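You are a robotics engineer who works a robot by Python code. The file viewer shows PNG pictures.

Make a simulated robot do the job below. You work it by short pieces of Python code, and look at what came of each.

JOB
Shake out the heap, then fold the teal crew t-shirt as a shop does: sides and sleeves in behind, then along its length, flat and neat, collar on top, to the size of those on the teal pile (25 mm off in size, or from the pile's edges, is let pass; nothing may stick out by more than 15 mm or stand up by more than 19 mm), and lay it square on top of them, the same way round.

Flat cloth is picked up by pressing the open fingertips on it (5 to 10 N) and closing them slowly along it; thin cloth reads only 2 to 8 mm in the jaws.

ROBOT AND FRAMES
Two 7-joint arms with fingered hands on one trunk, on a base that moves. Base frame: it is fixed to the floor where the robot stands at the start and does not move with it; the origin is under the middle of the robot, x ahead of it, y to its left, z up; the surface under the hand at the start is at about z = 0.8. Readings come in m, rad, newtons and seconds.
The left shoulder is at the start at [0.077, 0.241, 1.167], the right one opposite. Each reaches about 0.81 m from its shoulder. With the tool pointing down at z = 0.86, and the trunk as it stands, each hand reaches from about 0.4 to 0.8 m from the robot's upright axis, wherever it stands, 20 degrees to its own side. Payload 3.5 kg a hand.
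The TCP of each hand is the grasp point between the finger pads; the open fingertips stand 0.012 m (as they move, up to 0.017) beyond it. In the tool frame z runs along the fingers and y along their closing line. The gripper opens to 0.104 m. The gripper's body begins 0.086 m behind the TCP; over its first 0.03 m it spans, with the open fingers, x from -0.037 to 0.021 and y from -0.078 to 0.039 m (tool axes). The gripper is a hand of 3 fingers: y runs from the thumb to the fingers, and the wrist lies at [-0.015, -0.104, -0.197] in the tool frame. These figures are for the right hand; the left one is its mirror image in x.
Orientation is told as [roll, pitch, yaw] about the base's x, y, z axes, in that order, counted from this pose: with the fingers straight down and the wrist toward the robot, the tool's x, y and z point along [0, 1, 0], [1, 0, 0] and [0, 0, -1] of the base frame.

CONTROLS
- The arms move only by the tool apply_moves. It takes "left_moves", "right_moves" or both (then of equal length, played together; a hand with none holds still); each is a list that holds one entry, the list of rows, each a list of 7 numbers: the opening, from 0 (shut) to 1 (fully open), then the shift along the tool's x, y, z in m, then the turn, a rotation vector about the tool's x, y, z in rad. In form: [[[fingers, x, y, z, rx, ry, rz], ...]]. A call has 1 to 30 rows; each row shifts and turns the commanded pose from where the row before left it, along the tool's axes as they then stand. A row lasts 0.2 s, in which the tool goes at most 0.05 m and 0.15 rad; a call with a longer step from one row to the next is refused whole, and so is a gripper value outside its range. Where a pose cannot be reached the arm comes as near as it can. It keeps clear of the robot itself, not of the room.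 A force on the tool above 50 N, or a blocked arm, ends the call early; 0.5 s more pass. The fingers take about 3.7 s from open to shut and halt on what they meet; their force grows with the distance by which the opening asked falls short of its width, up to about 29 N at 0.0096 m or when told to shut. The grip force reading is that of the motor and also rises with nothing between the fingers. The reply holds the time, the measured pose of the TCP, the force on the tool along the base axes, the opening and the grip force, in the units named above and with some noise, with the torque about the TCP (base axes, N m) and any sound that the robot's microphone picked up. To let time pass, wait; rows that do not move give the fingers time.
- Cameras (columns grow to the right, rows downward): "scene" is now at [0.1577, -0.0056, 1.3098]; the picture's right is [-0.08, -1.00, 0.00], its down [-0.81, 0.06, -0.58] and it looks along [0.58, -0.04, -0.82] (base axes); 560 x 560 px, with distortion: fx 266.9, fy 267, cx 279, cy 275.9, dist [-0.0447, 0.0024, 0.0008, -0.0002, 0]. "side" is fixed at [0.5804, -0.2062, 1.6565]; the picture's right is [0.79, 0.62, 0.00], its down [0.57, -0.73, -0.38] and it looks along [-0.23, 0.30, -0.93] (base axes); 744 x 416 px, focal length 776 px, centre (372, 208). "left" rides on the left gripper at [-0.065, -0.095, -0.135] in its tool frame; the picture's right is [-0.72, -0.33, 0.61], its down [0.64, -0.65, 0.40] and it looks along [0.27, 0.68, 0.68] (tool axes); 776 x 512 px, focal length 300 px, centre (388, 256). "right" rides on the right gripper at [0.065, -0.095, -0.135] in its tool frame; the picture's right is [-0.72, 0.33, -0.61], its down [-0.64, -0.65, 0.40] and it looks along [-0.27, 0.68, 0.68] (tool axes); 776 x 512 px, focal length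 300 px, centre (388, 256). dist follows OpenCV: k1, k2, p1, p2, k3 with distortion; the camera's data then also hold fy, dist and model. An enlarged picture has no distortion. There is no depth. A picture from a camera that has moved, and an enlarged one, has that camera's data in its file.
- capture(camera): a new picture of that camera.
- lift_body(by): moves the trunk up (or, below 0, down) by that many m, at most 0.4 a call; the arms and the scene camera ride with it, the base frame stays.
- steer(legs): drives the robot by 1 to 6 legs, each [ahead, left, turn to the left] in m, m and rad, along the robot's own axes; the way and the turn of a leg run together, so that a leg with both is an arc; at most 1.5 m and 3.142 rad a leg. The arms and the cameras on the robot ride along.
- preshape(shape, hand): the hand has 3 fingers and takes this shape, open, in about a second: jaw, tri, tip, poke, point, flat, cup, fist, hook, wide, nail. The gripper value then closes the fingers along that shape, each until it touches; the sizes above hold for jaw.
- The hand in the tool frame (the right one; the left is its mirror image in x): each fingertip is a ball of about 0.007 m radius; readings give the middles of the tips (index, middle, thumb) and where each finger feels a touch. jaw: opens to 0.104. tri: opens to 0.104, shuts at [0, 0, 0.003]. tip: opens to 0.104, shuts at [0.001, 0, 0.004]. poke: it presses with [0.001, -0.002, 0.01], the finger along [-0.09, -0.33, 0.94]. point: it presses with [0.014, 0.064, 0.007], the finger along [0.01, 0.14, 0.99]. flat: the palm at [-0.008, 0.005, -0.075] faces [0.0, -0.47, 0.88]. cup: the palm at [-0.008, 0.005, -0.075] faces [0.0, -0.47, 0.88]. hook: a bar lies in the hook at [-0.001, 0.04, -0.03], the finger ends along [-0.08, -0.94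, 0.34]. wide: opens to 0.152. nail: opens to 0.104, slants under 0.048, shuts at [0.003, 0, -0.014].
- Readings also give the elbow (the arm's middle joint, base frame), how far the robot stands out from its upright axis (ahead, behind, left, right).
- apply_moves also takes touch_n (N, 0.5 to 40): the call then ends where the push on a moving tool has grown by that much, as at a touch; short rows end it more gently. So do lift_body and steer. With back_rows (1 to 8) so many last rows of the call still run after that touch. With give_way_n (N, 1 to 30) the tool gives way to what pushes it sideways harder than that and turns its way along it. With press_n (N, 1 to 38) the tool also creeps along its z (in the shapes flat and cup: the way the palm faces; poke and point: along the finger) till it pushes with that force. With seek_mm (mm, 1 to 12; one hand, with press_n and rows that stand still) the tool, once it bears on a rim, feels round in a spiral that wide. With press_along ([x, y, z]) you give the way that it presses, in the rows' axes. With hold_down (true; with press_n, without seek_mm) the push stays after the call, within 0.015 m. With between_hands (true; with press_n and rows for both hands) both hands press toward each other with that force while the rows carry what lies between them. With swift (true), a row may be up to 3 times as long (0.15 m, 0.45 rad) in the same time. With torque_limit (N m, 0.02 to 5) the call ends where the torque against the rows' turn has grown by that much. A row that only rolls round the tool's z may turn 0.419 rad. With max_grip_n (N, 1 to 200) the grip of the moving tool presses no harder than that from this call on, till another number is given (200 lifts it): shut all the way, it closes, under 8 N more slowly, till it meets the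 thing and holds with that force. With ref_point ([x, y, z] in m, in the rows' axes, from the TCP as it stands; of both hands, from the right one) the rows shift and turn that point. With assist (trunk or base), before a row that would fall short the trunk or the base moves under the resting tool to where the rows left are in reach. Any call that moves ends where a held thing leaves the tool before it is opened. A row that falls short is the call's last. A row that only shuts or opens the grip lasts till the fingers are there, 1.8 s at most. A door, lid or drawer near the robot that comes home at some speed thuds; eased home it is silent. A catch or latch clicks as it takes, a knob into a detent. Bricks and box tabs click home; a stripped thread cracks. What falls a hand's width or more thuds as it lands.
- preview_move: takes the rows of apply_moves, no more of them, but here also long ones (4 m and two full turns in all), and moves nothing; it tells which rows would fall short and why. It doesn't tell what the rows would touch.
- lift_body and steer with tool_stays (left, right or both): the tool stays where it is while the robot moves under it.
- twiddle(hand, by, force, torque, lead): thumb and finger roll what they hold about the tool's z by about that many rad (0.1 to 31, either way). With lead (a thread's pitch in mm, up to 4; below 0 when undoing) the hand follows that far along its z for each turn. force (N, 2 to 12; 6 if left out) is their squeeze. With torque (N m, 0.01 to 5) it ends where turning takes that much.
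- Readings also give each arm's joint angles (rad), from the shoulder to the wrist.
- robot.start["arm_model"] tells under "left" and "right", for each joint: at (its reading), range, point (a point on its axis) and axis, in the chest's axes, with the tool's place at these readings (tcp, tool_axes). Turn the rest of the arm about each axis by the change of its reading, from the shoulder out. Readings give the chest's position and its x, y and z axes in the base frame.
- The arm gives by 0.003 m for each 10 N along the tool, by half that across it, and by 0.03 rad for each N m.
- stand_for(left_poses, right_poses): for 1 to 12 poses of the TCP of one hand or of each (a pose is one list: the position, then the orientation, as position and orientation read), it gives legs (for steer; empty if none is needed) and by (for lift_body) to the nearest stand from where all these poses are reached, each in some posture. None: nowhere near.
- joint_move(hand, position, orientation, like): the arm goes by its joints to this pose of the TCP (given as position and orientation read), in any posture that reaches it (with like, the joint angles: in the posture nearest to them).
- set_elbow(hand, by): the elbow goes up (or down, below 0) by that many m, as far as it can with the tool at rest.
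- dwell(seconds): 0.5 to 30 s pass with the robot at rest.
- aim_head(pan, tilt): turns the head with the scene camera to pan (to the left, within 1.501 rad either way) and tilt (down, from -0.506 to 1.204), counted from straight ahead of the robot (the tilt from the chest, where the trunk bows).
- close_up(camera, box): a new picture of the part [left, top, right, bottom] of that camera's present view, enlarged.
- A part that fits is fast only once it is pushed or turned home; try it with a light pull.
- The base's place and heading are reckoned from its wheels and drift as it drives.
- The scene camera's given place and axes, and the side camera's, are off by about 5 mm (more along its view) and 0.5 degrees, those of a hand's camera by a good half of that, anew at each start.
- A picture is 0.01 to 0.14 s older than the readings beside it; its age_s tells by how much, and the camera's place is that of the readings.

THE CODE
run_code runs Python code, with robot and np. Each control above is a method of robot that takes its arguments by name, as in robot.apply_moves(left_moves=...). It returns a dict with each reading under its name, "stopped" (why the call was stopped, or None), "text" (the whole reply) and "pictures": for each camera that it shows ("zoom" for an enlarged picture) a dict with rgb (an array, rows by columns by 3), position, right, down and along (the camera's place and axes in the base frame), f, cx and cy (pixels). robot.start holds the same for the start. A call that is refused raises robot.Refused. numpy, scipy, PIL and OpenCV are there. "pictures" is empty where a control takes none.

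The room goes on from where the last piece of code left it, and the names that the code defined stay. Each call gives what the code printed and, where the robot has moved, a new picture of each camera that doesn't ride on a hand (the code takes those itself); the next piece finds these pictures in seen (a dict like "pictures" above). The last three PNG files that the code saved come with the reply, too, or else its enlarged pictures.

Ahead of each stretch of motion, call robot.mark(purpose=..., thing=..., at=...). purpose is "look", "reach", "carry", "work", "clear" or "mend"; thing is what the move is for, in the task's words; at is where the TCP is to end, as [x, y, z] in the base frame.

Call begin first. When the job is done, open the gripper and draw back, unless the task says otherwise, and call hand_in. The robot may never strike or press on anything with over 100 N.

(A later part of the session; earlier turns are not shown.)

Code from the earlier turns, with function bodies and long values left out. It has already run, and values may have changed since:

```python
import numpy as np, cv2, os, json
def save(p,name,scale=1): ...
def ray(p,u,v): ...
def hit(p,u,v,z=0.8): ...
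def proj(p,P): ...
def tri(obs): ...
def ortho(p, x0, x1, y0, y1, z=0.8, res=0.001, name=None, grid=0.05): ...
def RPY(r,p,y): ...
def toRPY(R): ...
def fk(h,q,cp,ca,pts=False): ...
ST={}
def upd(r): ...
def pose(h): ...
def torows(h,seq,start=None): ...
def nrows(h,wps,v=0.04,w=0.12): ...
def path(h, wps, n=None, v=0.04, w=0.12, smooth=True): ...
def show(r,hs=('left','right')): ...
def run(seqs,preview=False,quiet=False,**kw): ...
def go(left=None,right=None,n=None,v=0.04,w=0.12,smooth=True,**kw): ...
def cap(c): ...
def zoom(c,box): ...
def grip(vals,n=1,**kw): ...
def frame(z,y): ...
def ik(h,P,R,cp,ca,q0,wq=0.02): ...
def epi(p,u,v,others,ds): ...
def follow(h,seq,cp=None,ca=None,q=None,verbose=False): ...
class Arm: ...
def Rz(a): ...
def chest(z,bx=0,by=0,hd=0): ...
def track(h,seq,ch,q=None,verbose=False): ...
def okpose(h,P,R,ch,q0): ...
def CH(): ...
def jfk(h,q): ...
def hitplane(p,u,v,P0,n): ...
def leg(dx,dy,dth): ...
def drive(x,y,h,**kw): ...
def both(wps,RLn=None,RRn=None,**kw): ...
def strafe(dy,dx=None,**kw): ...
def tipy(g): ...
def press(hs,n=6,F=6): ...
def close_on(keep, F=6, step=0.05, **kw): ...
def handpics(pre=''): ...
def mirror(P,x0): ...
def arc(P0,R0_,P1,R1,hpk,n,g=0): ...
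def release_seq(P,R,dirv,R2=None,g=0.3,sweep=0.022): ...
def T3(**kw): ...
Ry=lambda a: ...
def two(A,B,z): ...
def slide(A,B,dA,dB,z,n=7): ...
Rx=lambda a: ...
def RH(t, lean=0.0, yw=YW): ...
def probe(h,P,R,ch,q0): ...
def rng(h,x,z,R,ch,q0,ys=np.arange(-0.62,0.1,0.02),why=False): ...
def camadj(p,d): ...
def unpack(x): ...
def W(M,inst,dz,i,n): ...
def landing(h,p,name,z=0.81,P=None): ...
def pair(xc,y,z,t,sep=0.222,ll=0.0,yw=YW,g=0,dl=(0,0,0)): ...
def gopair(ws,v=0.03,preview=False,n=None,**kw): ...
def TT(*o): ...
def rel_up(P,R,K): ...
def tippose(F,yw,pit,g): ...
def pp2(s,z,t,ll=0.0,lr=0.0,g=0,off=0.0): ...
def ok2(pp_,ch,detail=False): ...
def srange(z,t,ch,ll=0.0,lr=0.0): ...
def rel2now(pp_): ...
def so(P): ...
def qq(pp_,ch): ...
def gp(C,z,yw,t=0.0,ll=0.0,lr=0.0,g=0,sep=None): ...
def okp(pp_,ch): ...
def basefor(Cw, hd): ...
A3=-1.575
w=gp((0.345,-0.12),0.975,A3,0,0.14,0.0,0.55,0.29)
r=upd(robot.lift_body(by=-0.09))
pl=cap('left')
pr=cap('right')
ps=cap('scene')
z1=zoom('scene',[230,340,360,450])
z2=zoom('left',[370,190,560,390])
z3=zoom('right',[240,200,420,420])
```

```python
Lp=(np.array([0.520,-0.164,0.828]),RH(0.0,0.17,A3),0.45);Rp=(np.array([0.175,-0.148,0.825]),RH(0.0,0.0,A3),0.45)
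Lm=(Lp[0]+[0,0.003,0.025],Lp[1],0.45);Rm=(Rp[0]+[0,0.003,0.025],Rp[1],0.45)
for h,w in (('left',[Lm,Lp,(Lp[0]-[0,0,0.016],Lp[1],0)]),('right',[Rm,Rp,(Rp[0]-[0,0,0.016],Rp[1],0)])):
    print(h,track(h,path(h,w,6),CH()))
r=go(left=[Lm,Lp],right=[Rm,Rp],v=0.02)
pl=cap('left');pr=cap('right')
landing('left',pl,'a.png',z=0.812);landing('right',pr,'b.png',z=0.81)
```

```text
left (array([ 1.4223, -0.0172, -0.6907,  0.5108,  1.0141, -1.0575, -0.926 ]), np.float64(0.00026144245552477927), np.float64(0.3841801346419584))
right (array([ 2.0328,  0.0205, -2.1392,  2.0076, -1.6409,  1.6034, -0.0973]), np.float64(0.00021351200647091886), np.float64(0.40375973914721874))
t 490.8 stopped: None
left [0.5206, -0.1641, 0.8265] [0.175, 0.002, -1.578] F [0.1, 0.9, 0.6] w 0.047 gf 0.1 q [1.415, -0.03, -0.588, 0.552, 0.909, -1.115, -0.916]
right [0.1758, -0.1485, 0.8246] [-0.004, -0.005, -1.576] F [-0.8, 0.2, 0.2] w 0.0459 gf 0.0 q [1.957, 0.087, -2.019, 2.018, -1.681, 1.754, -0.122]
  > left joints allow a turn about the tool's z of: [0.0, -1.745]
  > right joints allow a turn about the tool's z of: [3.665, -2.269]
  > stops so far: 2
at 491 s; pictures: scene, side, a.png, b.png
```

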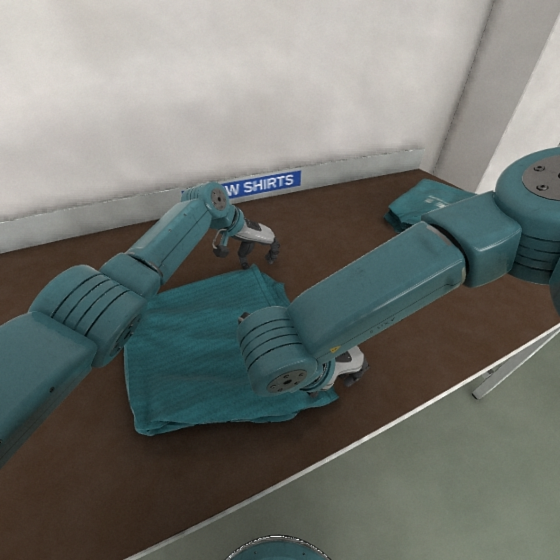

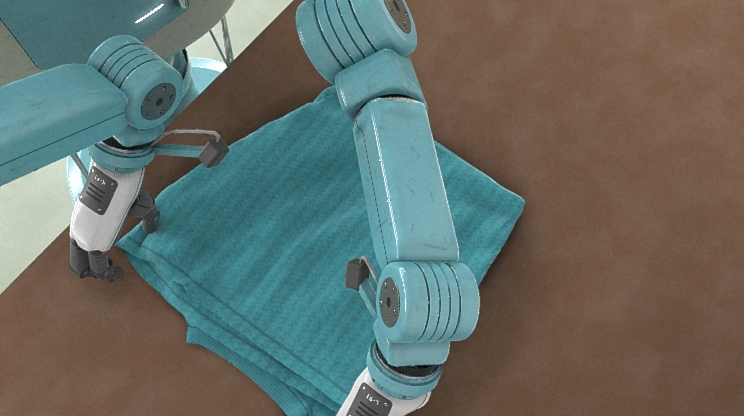

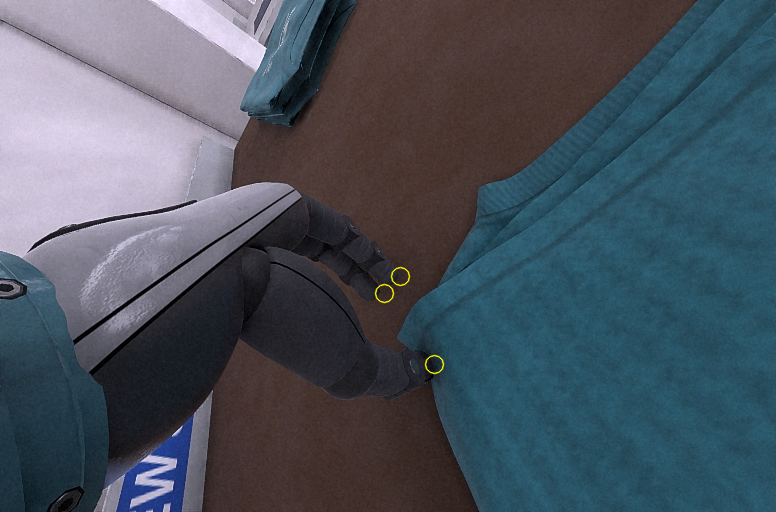

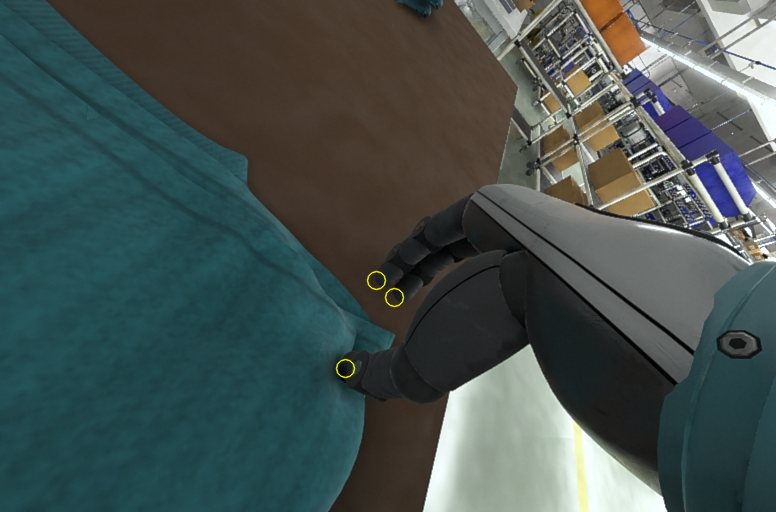

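```python
r=go(left=[(np.array([0.5135,-0.162,0.819]),Lp[1],0.45)],right=[(np.array([0.175,-0.148,0.818]),Rp[1],0.45)],n=1,quiet=True)
press(['left','right'],n=6,F=6)
close_on({'left':0,'right':0},F=6)
z2=zoom('left',[340,230,520,420]);save(z2,'a.png',1.2)
z3=zoom('right',[260,230,440,420]);save(z3,'b.png',1.2)
```

```text
t 493.3 stopped: None
left [0.5138, -0.1628, 0.8141] [0.164, 0.002, -1.576] F [-0.4, 1.5, 5.5] w 0.0474 gf 0.0 q [1.375, -0.019, -0.592, 0.592, 0.902, -1.112, -0.899]
right [0.1749, -0.1476, 0.8139] [0.003, 0.007, -1.576] F [0.4, -1.2, 4.9] w 0.0466 gf 0.1 q [1.934, 0.089, -2.037, 2.016, -1.709, 1.737, -0.112]
  > left_mean force: [-0.3, 0.72, 3.41]
  > right_mean force: [0.05, -0.68, 2.67]
  > left joints allow a turn about the tool's z of: [0.0, -1.92]
  > right joints allow a turn about the tool's z of: [3.665, -2.269]
  > stops so far: 2
t 497.9 stopped: None
left [0.5146, -0.1632, 0.8109] [0.164, -0.004, -1.578] F [1.4, -0.4, 3.8] w 0.0041 gf 29.5 q [1.374, -0.023, -0.586, 0.579, 0.908, -1.101, -0.915]
right [0.1752, -0.1476, 0.8114] [0.004, 0.002, -1.574] F [-0.7, 0.6, 7.8] w 0.0033 gf 29.5 q [1.929, 0.084, -2.042, 2.011, -1.716, 1.737, -0.11]
  > left_mean force: [0.21, 0.63, 5.39]
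  > left_touch: [[-0.0093, 0.0023, 0.0092], -, -]
  > right_mean force: [-0.18, 1.01, 5.19]
  > right_touch: [[0.0108, 0.0065, 0.0109], -, -]
  > left joints allow a turn about the tool's z of: [0.0, -1.745]
  > right joints allow a turn about the tool's z of: [3.665, -2.269]
  > stops so far: 2
at 498 s; pictures: scene, side, a.png, b.png
```

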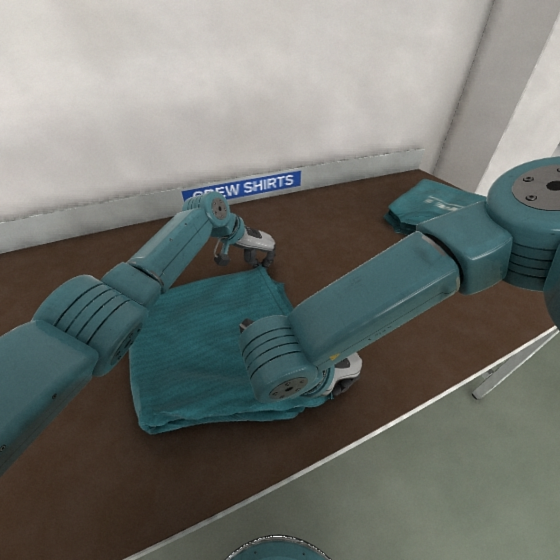

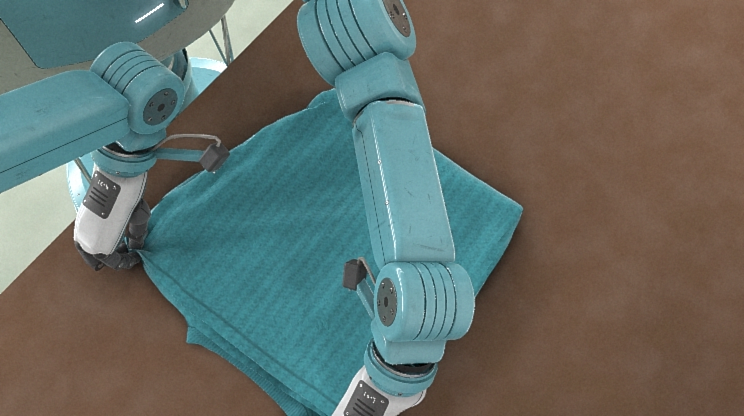

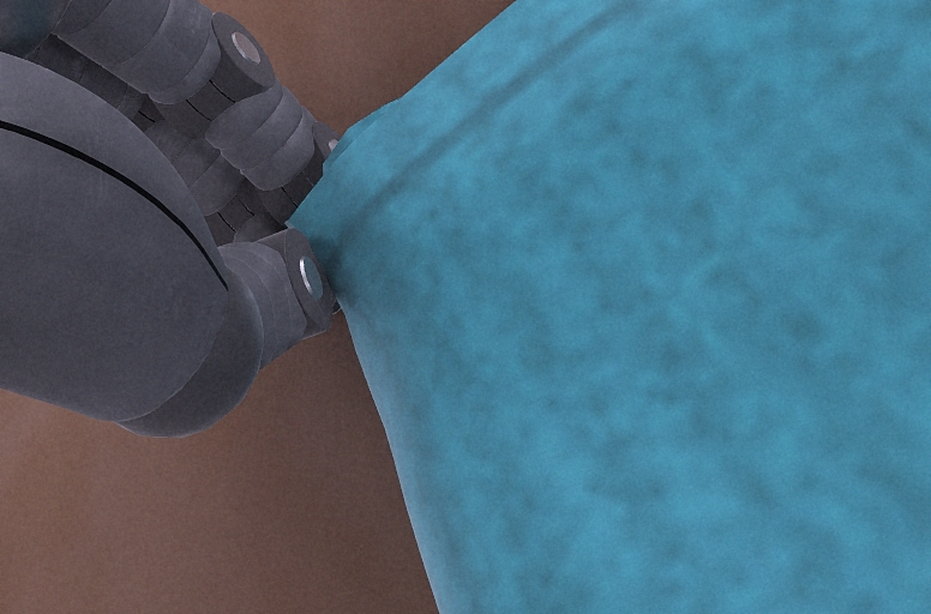

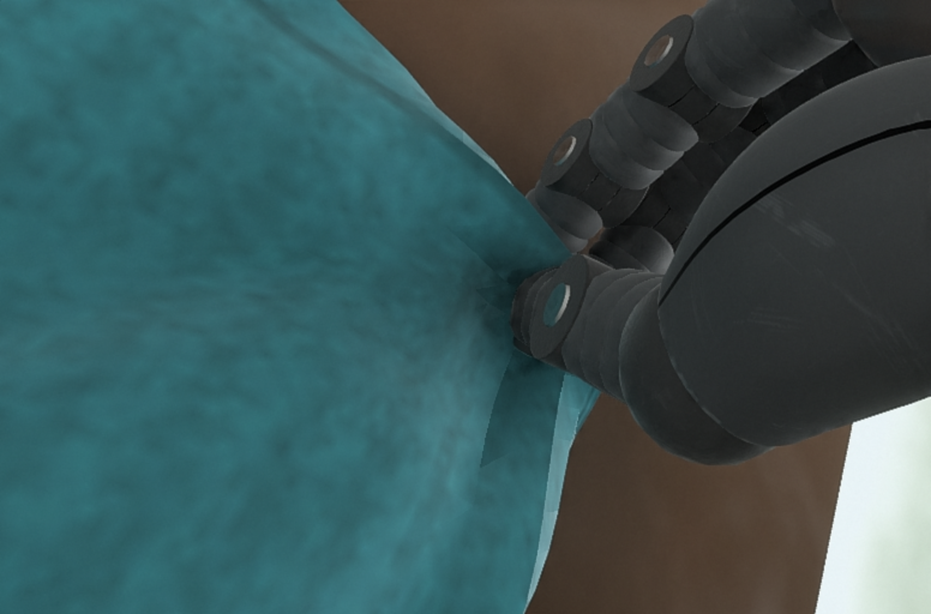

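```python
robot.mark(purpose='mend',thing='teal t-shirt: open the length fold',at=[0.35,0.46,0.82])
PL0=pose('left')[0];PR0=pose('right')[0]
def hw(dy,z,t_,dxl=0,dxr=0,ll=0.15,lr=0.0): return (np.array([PL0[0]+dxl,PL0[1]+dy,z]),RH(t_,ll,A3),0),(np.array([PR0[0]+dxr,PR0[1]+dy,z]),RH(t_,lr,A3),0)
ws=[hw(0.015,0.85,-0.05),hw(0.06,0.905,-0.15,-0.002,0.002),hw(0.15,0.95,-0.3,-0.004,0.004,0.12,0.03)]
for h,i in (('left',0),('right',1)): print(h,track(h,path(h,[w[i] for w in ws],9),CH()))
r=gopair(ws,v=0.025)
pl=cap('left');pr=cap('right')
save(pl,'a.png',1.1);save(pr,'b.png',1.1)
```

```text
left (array([ 1.5841,  0.3886, -0.897 ,  1.107 ,  1.1999, -1.644 , -0.5882]), np.float64(0.00015473197925588815), np.float64(0.36310660850251186))
right (array([ 2.3192, -0.1011, -1.7433,  1.8981, -1.1924,  1.5501, -0.1365]), np.float64(0.0002530894135120775), np.float64(0.3003617272654794))
t 500.5 stopped: None
left [0.5096, -0.0131, 0.9477] [0.122, 0.304, -1.573] F [0.0, 0.5, -0.3] w 0.0011 gf 13.2 q [1.463, 0.276, -0.595, 1.119, 0.925, -1.791, -0.663]
right [0.1791, 0.0018, 0.9471] [0.026, 0.3, -1.576] F [-1.1, -0.7, -0.2] w 0.0 gf 29.1 q [2.147, -0.084, -1.634, 1.897, -1.307, 1.714, -0.08]
  > left joints allow a turn about the tool's z of: [0.524, -1.571]
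  > right joints allow a turn about the tool's z of: [6.283, -2.443]
  > stops so far: 2
at 501 s; pictures: scene, side, a.png, b.png
```

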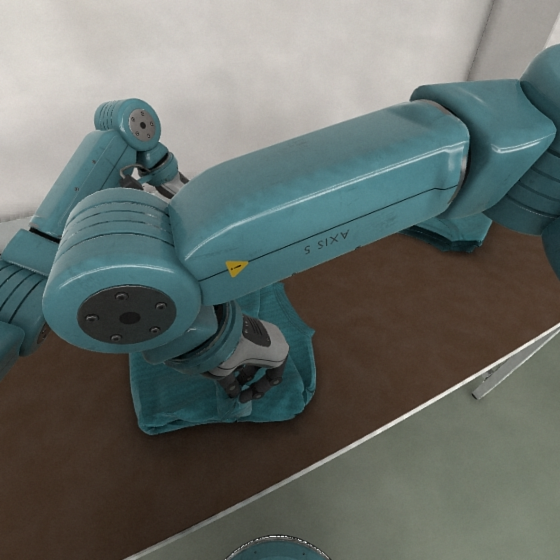

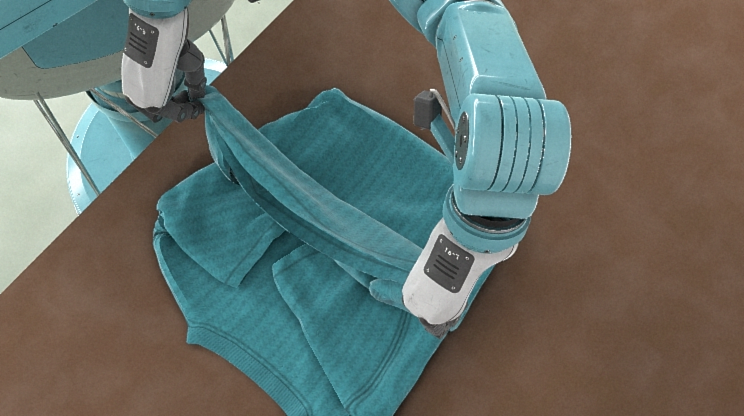

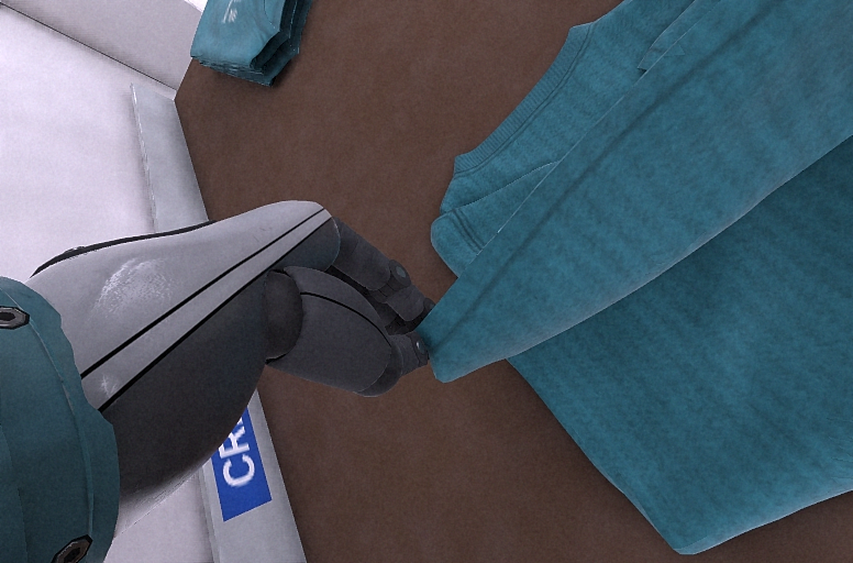

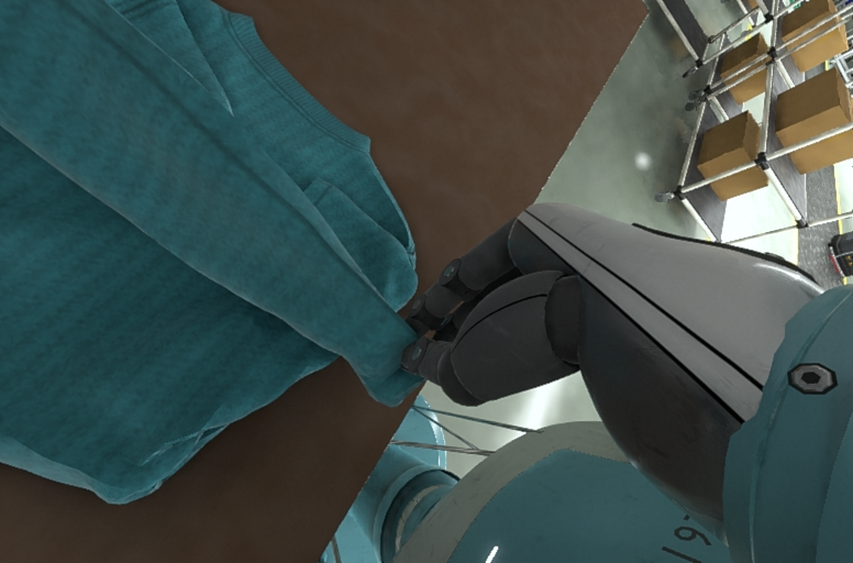

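```python
r=gopair([hw(0.165,0.915,-0.3,-0.004,0.004,0.12,0.03)],v=0.025,quiet=True)
x0,y0,h0=ST['robot x, y, heading']
strafe(0.38,-0.004)
pl=cap('left');pr=cap('right');ps=cap('scene');pside=cap('side')
ortho(pside,0.05,0.65,-0.25,0.62,z=0.81,res=0.0008,name='a.png');save(pl,'b.png',1.1);save(pr,'c.png',1.1)
```

```text
t 504.8 stopped: None
left [0.5031, 0.3778, 0.9148] [0.122, 0.304, -1.569] F [-0.2, 0.3, -0.1] w 0.0011 gf 12.8 q [1.375, 0.326, -0.588, 1.194, 0.925, -1.761, -0.672]
right [0.1723, 0.3919, 0.9145] [0.033, 0.297, -1.571] F [-0.9, 0.0, -0.1] w 0.0 gf 28.8 q [2.051, -0.147, -1.656, 1.88, -1.398, 1.724, -0.023]
  > stops so far: 2
base [-0.155, 0.4852, -0.461]
at 505 s; pictures: scene, side, a.png, b.png, c.png
```

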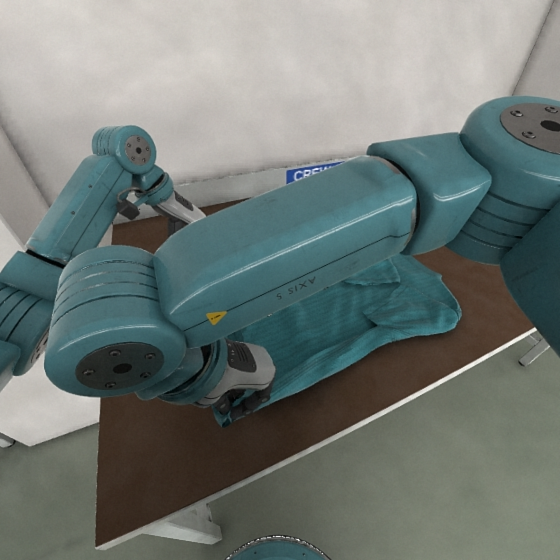

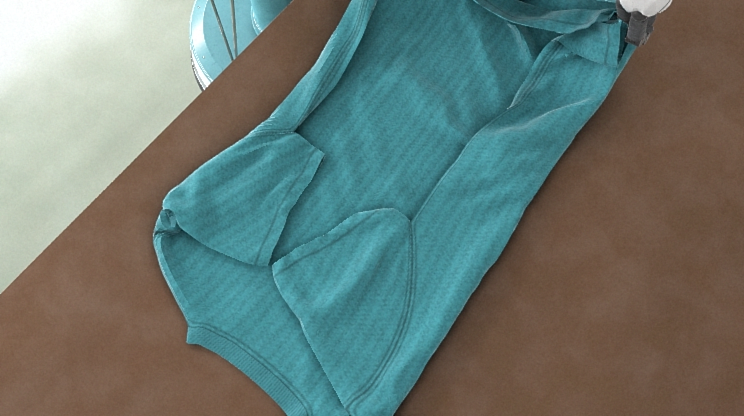

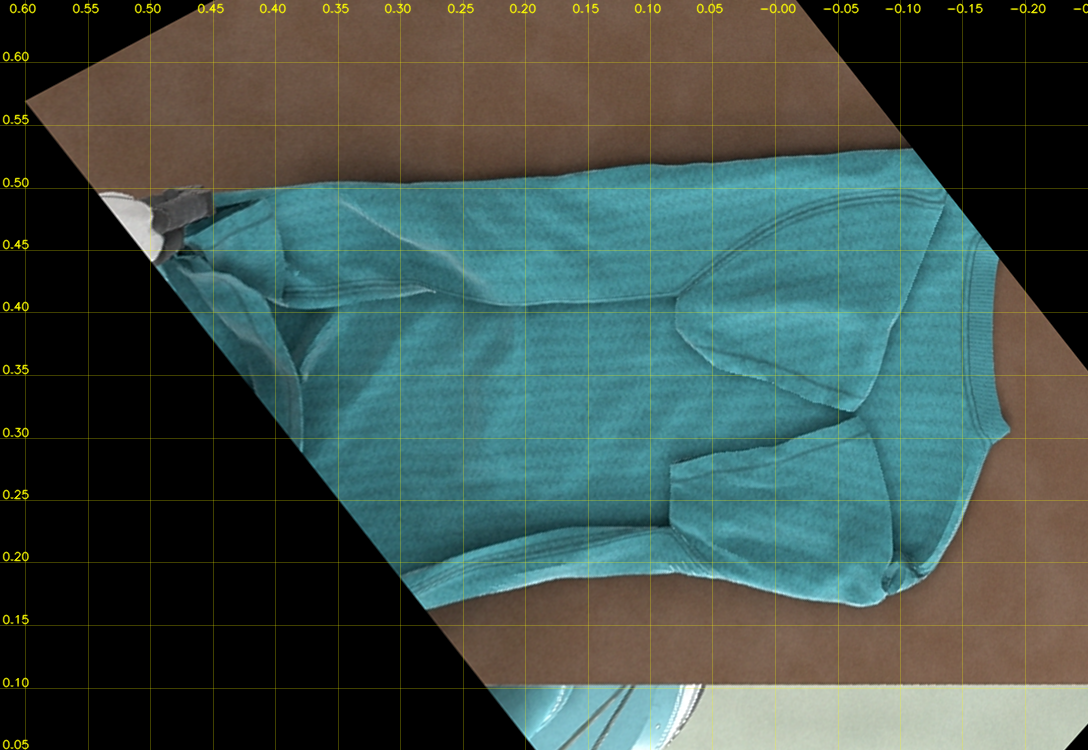

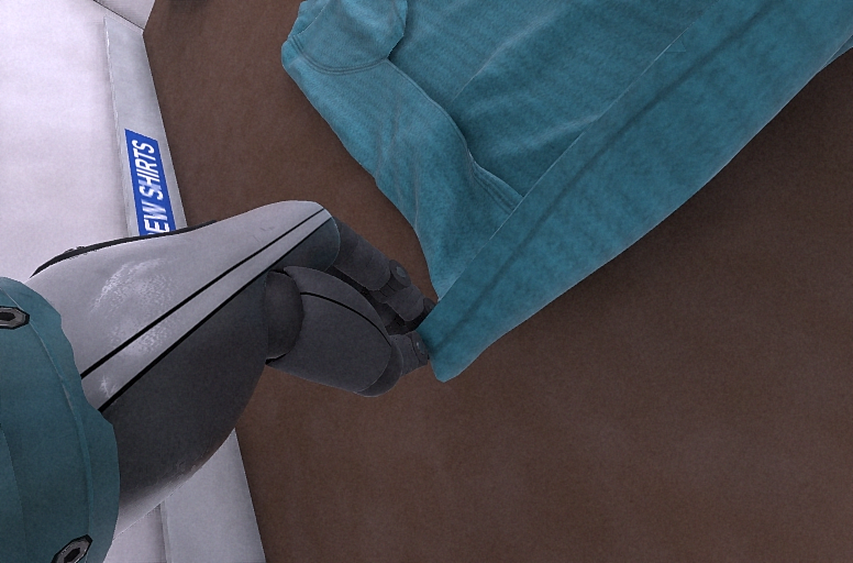

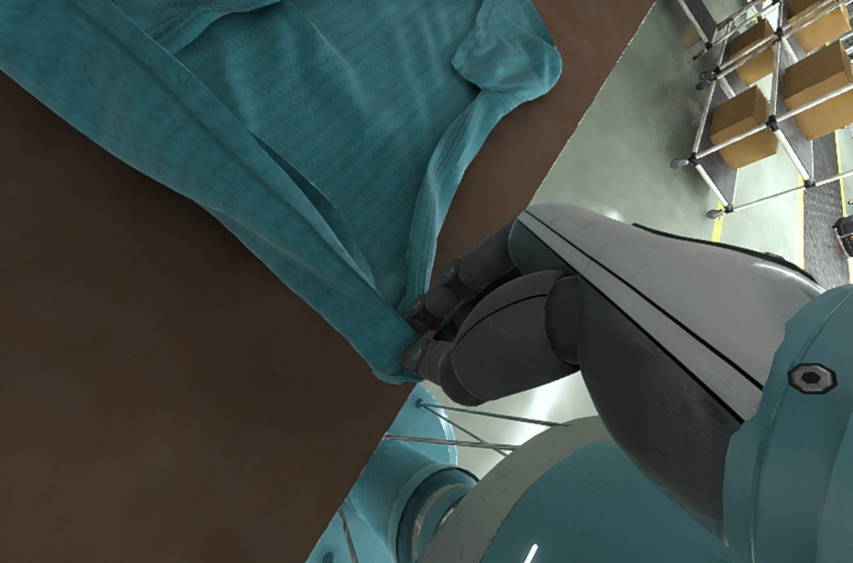

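```python
print('leg foot',hit(ps,218,542,0.0),'table corner',hit(ps,96,548,0.8),hit(ps,112,222,0.8))
strafe(0.07,-0.006)
PL0=pose('left')[0];PR0=pose('right')[0]
ws=[hw(0.02,0.86,-0.36,0,0,0.1,0.03),hw(0.028,0.822,-0.4,0,0,0.08,0.03)]
for h,i in (('left',0),('right',1)): print(h,track(h,path(h,[w[i] for w in ws],6),CH()))
gopair(ws,v=0.02,preview=True)
```

```text
leg foot [0.1283 0.5753 0.    ] table corner [0.1195 0.6039 0.8   ] [0.9541 0.5543 0.8   ]
t 506.5 stopped: None
left [0.4965, 0.446, 0.9151] [0.122, 0.302, -1.567] F [0.0, 0.4, -0.2] w 0.0011 gf 13.3 q [1.375, 0.326, -0.588, 1.194, 0.925, -1.761, -0.672]
right [0.1658, 0.4596, 0.9147] [0.033, 0.297, -1.569] F [-0.3, -0.3, -0.5] w 0.0 gf 29.4 q [2.051, -0.147, -1.656, 1.88, -1.398, 1.724, -0.023]
  > stops so far: 2
base [-0.1587, 0.5439, -0.462]
left (array([ 1.3707,  0.4662, -0.9689,  1.136 ,  1.1438, -1.5123, -0.6402]), np.float64(0.00020654629155007184), np.float64(0.4948218518511247))
right (array([ 1.9168, -0.2151, -1.8636,  1.8444, -1.555 ,  1.4751,  0.0261]), np.float64(1.705868165270157e-05), np.float64(0.18636397418818149))
left (array([ 1.3512,  0.4537, -0.9248,  1.136 ,  1.1099, -1.5332, -0.6502]), np.float64(0.0002049573086370605), np.float64(0.4739601640475546))
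right (array([ 1.9183, -0.2155, -1.8645,  1.8444, -1.5539,  1.4735,  0.026 ]), np.float64(1.7022617790886198e-05), np.float64(0.18592188422540865))
preview 5 rows: every row is in reach
left fingertips at the last pose, as now bent (base frame): [[0.491, 0.474, 0.82], [0.508, 0.465, 0.814], [0.504, 0.468, 0.822]]
right fingertips at the last pose, as now bent (base frame): [[0.173, 0.482, 0.817], [0.154, 0.483, 0.816], [0.164, 0.49, 0.822]]
at 507 s; pictures: scene, side
```

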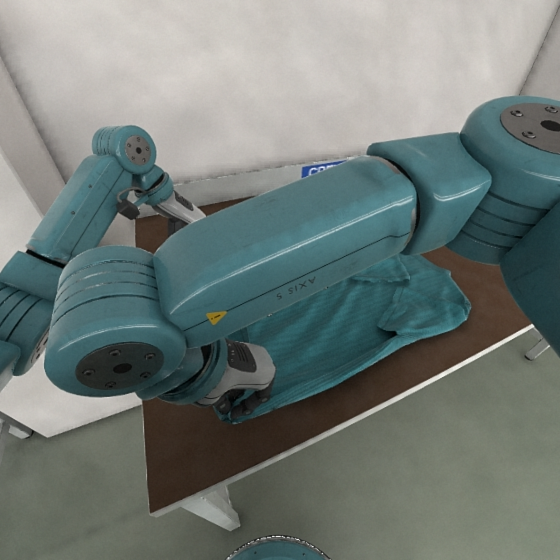

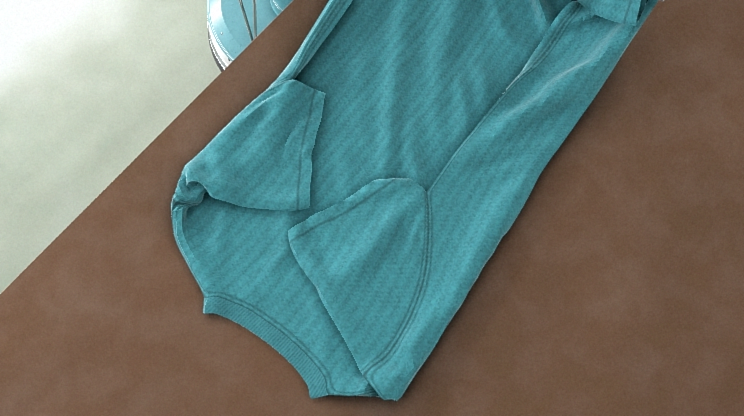

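```python
ws=[hw(0.022,0.86,-0.36,0,0,0.1,0.03),hw(0.032,0.824,-0.4,0,0,0.08,0.03)]
sq={}
for h,i in (('left',0),('right',1)):
    s_=path(h,[w[i] for w in ws],5)
    s_+=release_seq(ws[-1][i][0],ws[-1][i][1],[0,1,0],R2=RH(-0.2,0.08 if i==0 else 0.03,A3),g=0.3,sweep=0.018)
    sq[h]=s_;print(h,track(h,s_,CH()))
r=run(sq)
pl=cap('left');pr=cap('right');ps=cap('scene');pside=cap('side')
ortho(pside,0.05,0.65,-0.25,0.62,z=0.81,res=0.0008,name='a.png');save(pl,'b.png',1.1);save(pr,'c.png',1.1)
```

```text
left (array([ 1.4821,  0.707 , -1.0071,  1.3474,  1.4406, -1.4482, -0.6033]), np.float64(0.00020566665434388557), np.float64(0.5589711246141946))
right (array([ 1.861 , -0.3514, -1.5716,  1.7027, -1.5246,  1.9571,  0.0318]), np.float64(0.01645332326830959), np.float64(0.04999999999999999))
t 510.8 stopped: None
left [0.4965, 0.5101, 0.8742] [0.079, 0.203, -1.574] F [0.0, 0.6, 0.0] w 0.0285 gf 0.2 q [1.173, 0.511, -0.466, 1.365, 1.051, -1.705, -0.731]
right [0.1653, 0.5208, 0.866] [0.03, 0.208, -1.578] F [-0.8, -0.3, 0.2] w 0.0322 gf 0.1 q [1.693, -0.41, -1.606, 1.637, -1.674, 2.019, 0.031]
  > right hand out of reach, approached as far as the arm can: row 14 (row 14: joint 2, 6 at its end (1 is at the shoulder); short by 0.009 m and 0.0 rad)
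  > left joints allow a turn about the tool's z of: [0.873, -2.269]
  > right joints allow a turn about the tool's z of: [0.0, -0.524]
  > stops so far: 2
at 511 s; pictures: scene, side, a.png, b.png, c.png
```

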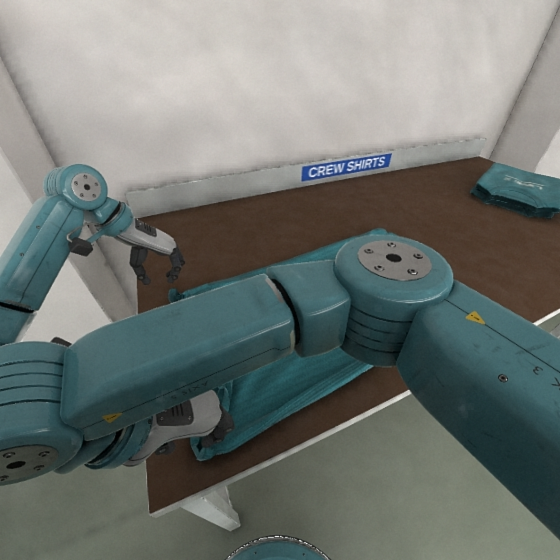

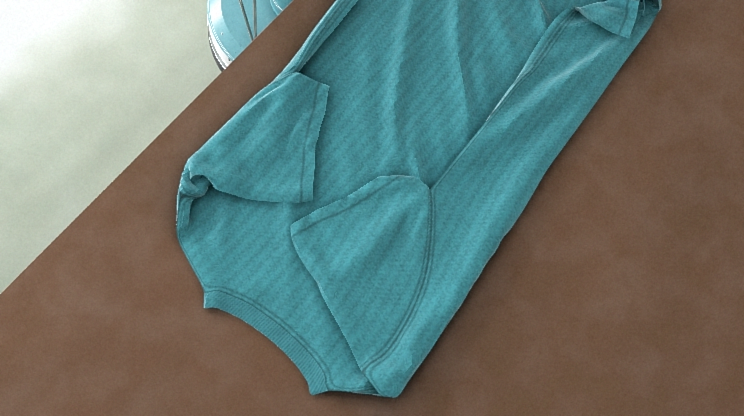

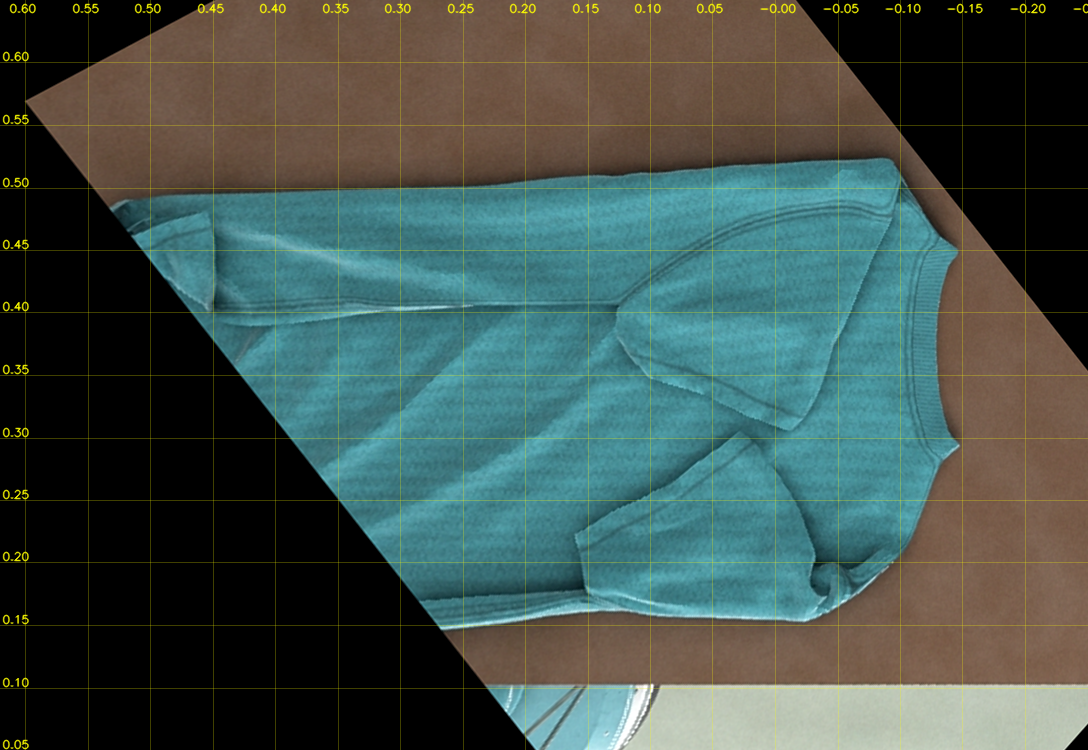

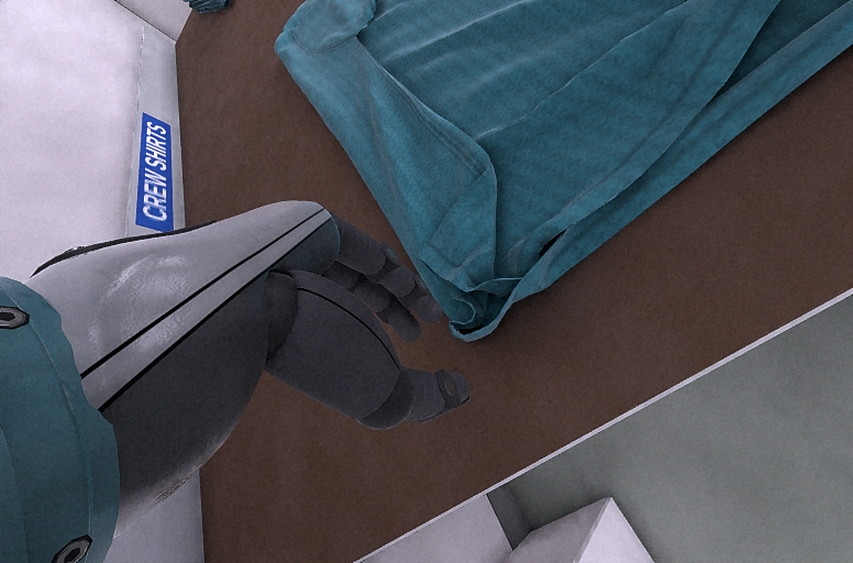

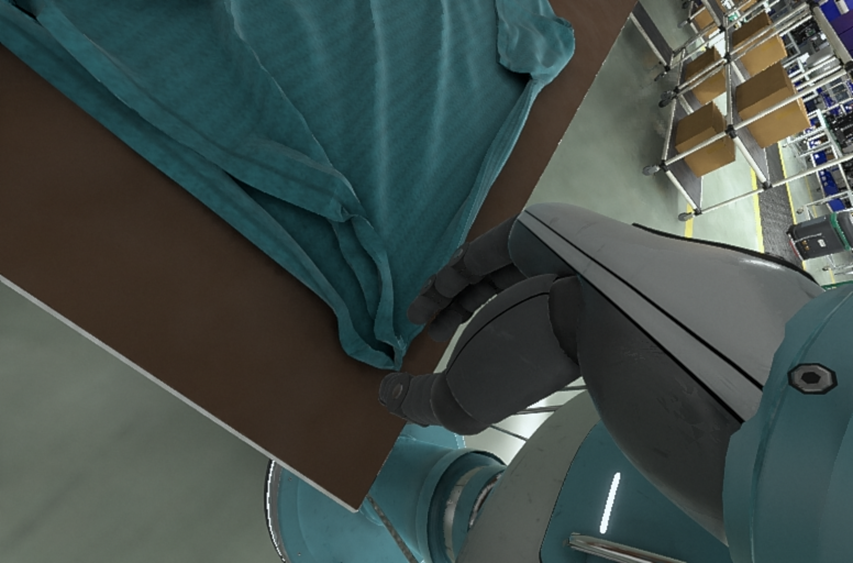

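```python
ortho(pl,0.10,0.56,0.25,0.58,z=0.81,res=0.0005,name='a.png',grid=0.02);ortho(pr,0.10,0.56,0.25,0.58,z=0.81,res=0.0005,name='b.png',grid=0.02)
z2=zoom('left',[370,80,620,330]);save(z2,'c.png',1.5)
```

```text
at 511 s; pictures: a.png, b.png, c.png
```

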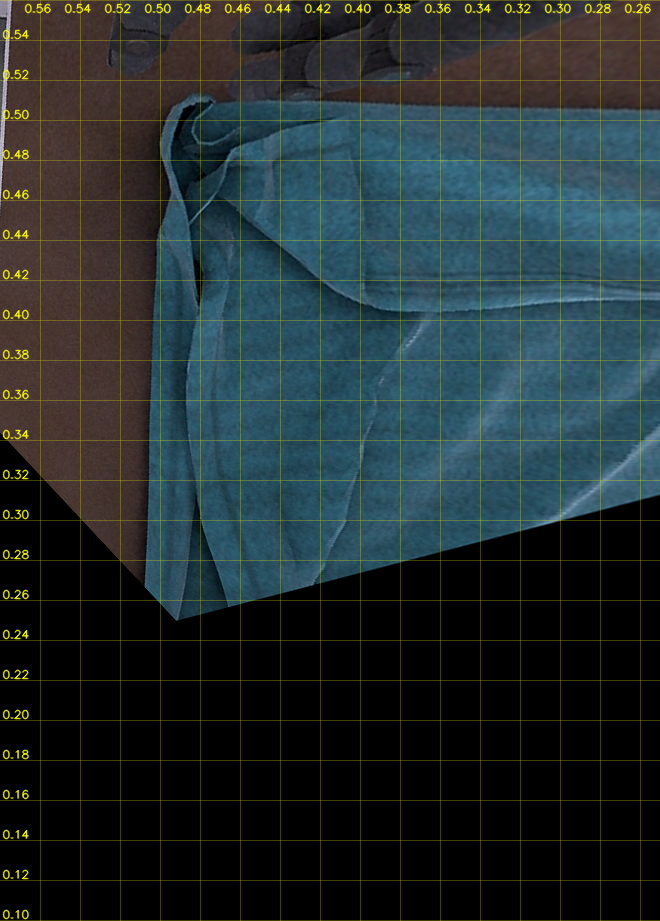

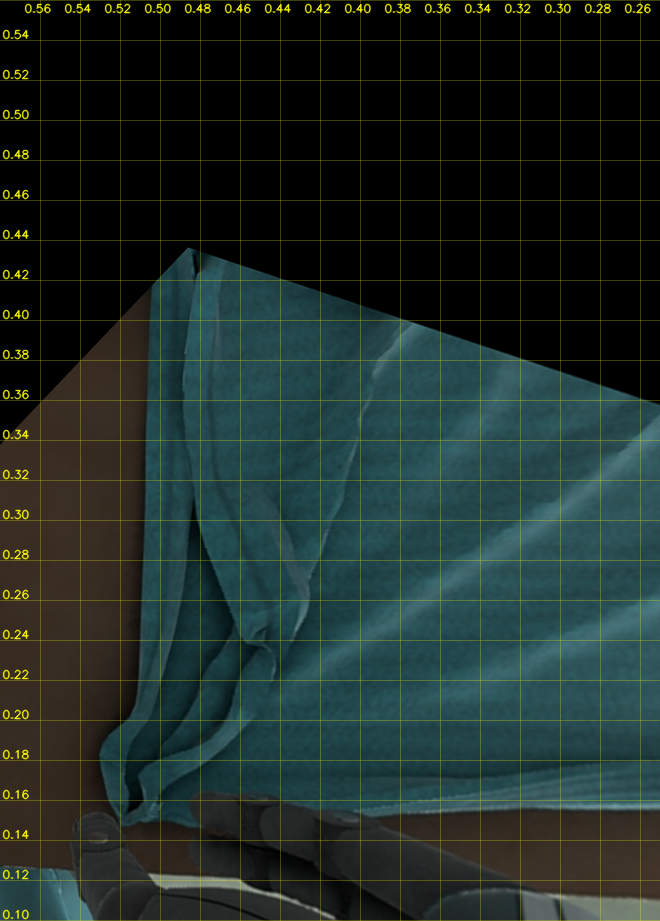

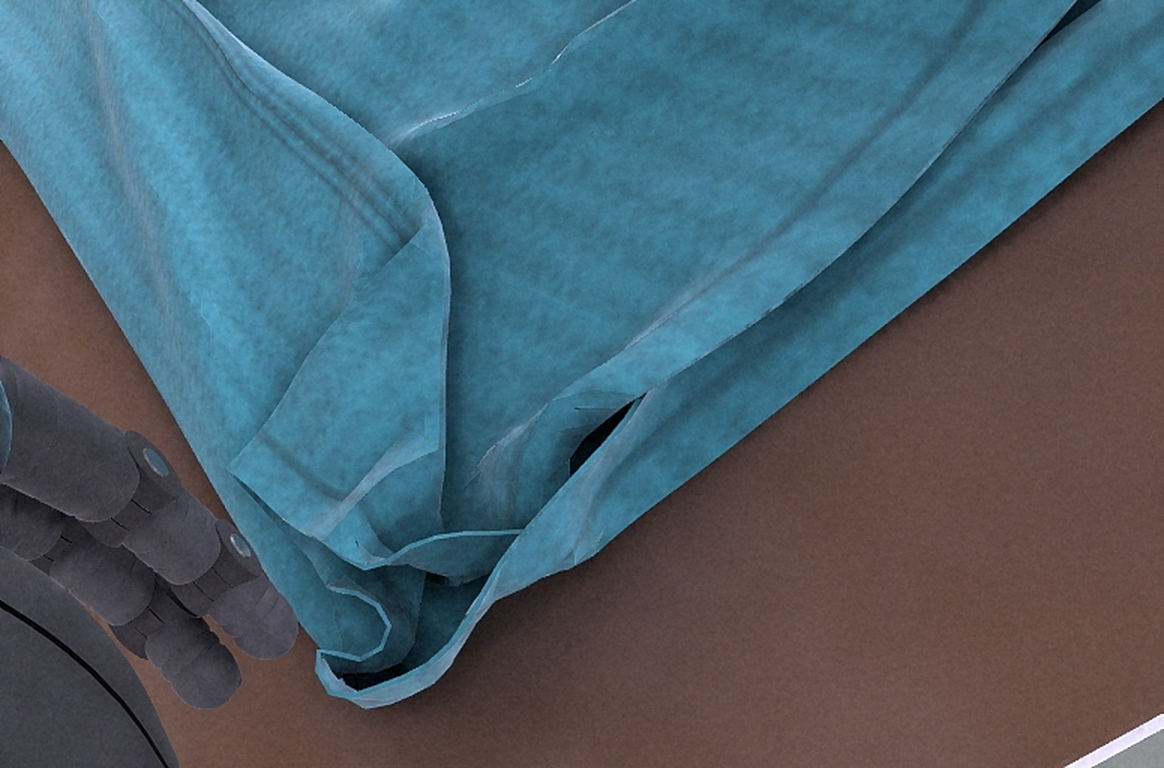

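```python
z3=zoom('right',[150,110,450,350]);save(z3,'a.png',1.5)
z4=zoom('side',[150,50,350,270]);save(z4,'b.png',1.8)
z5=zoom('scene',[180,350,340,480]);save(z5,'c.png',1.5)
```

```text
at 511 s; pictures: a.png, b.png, c.png
```

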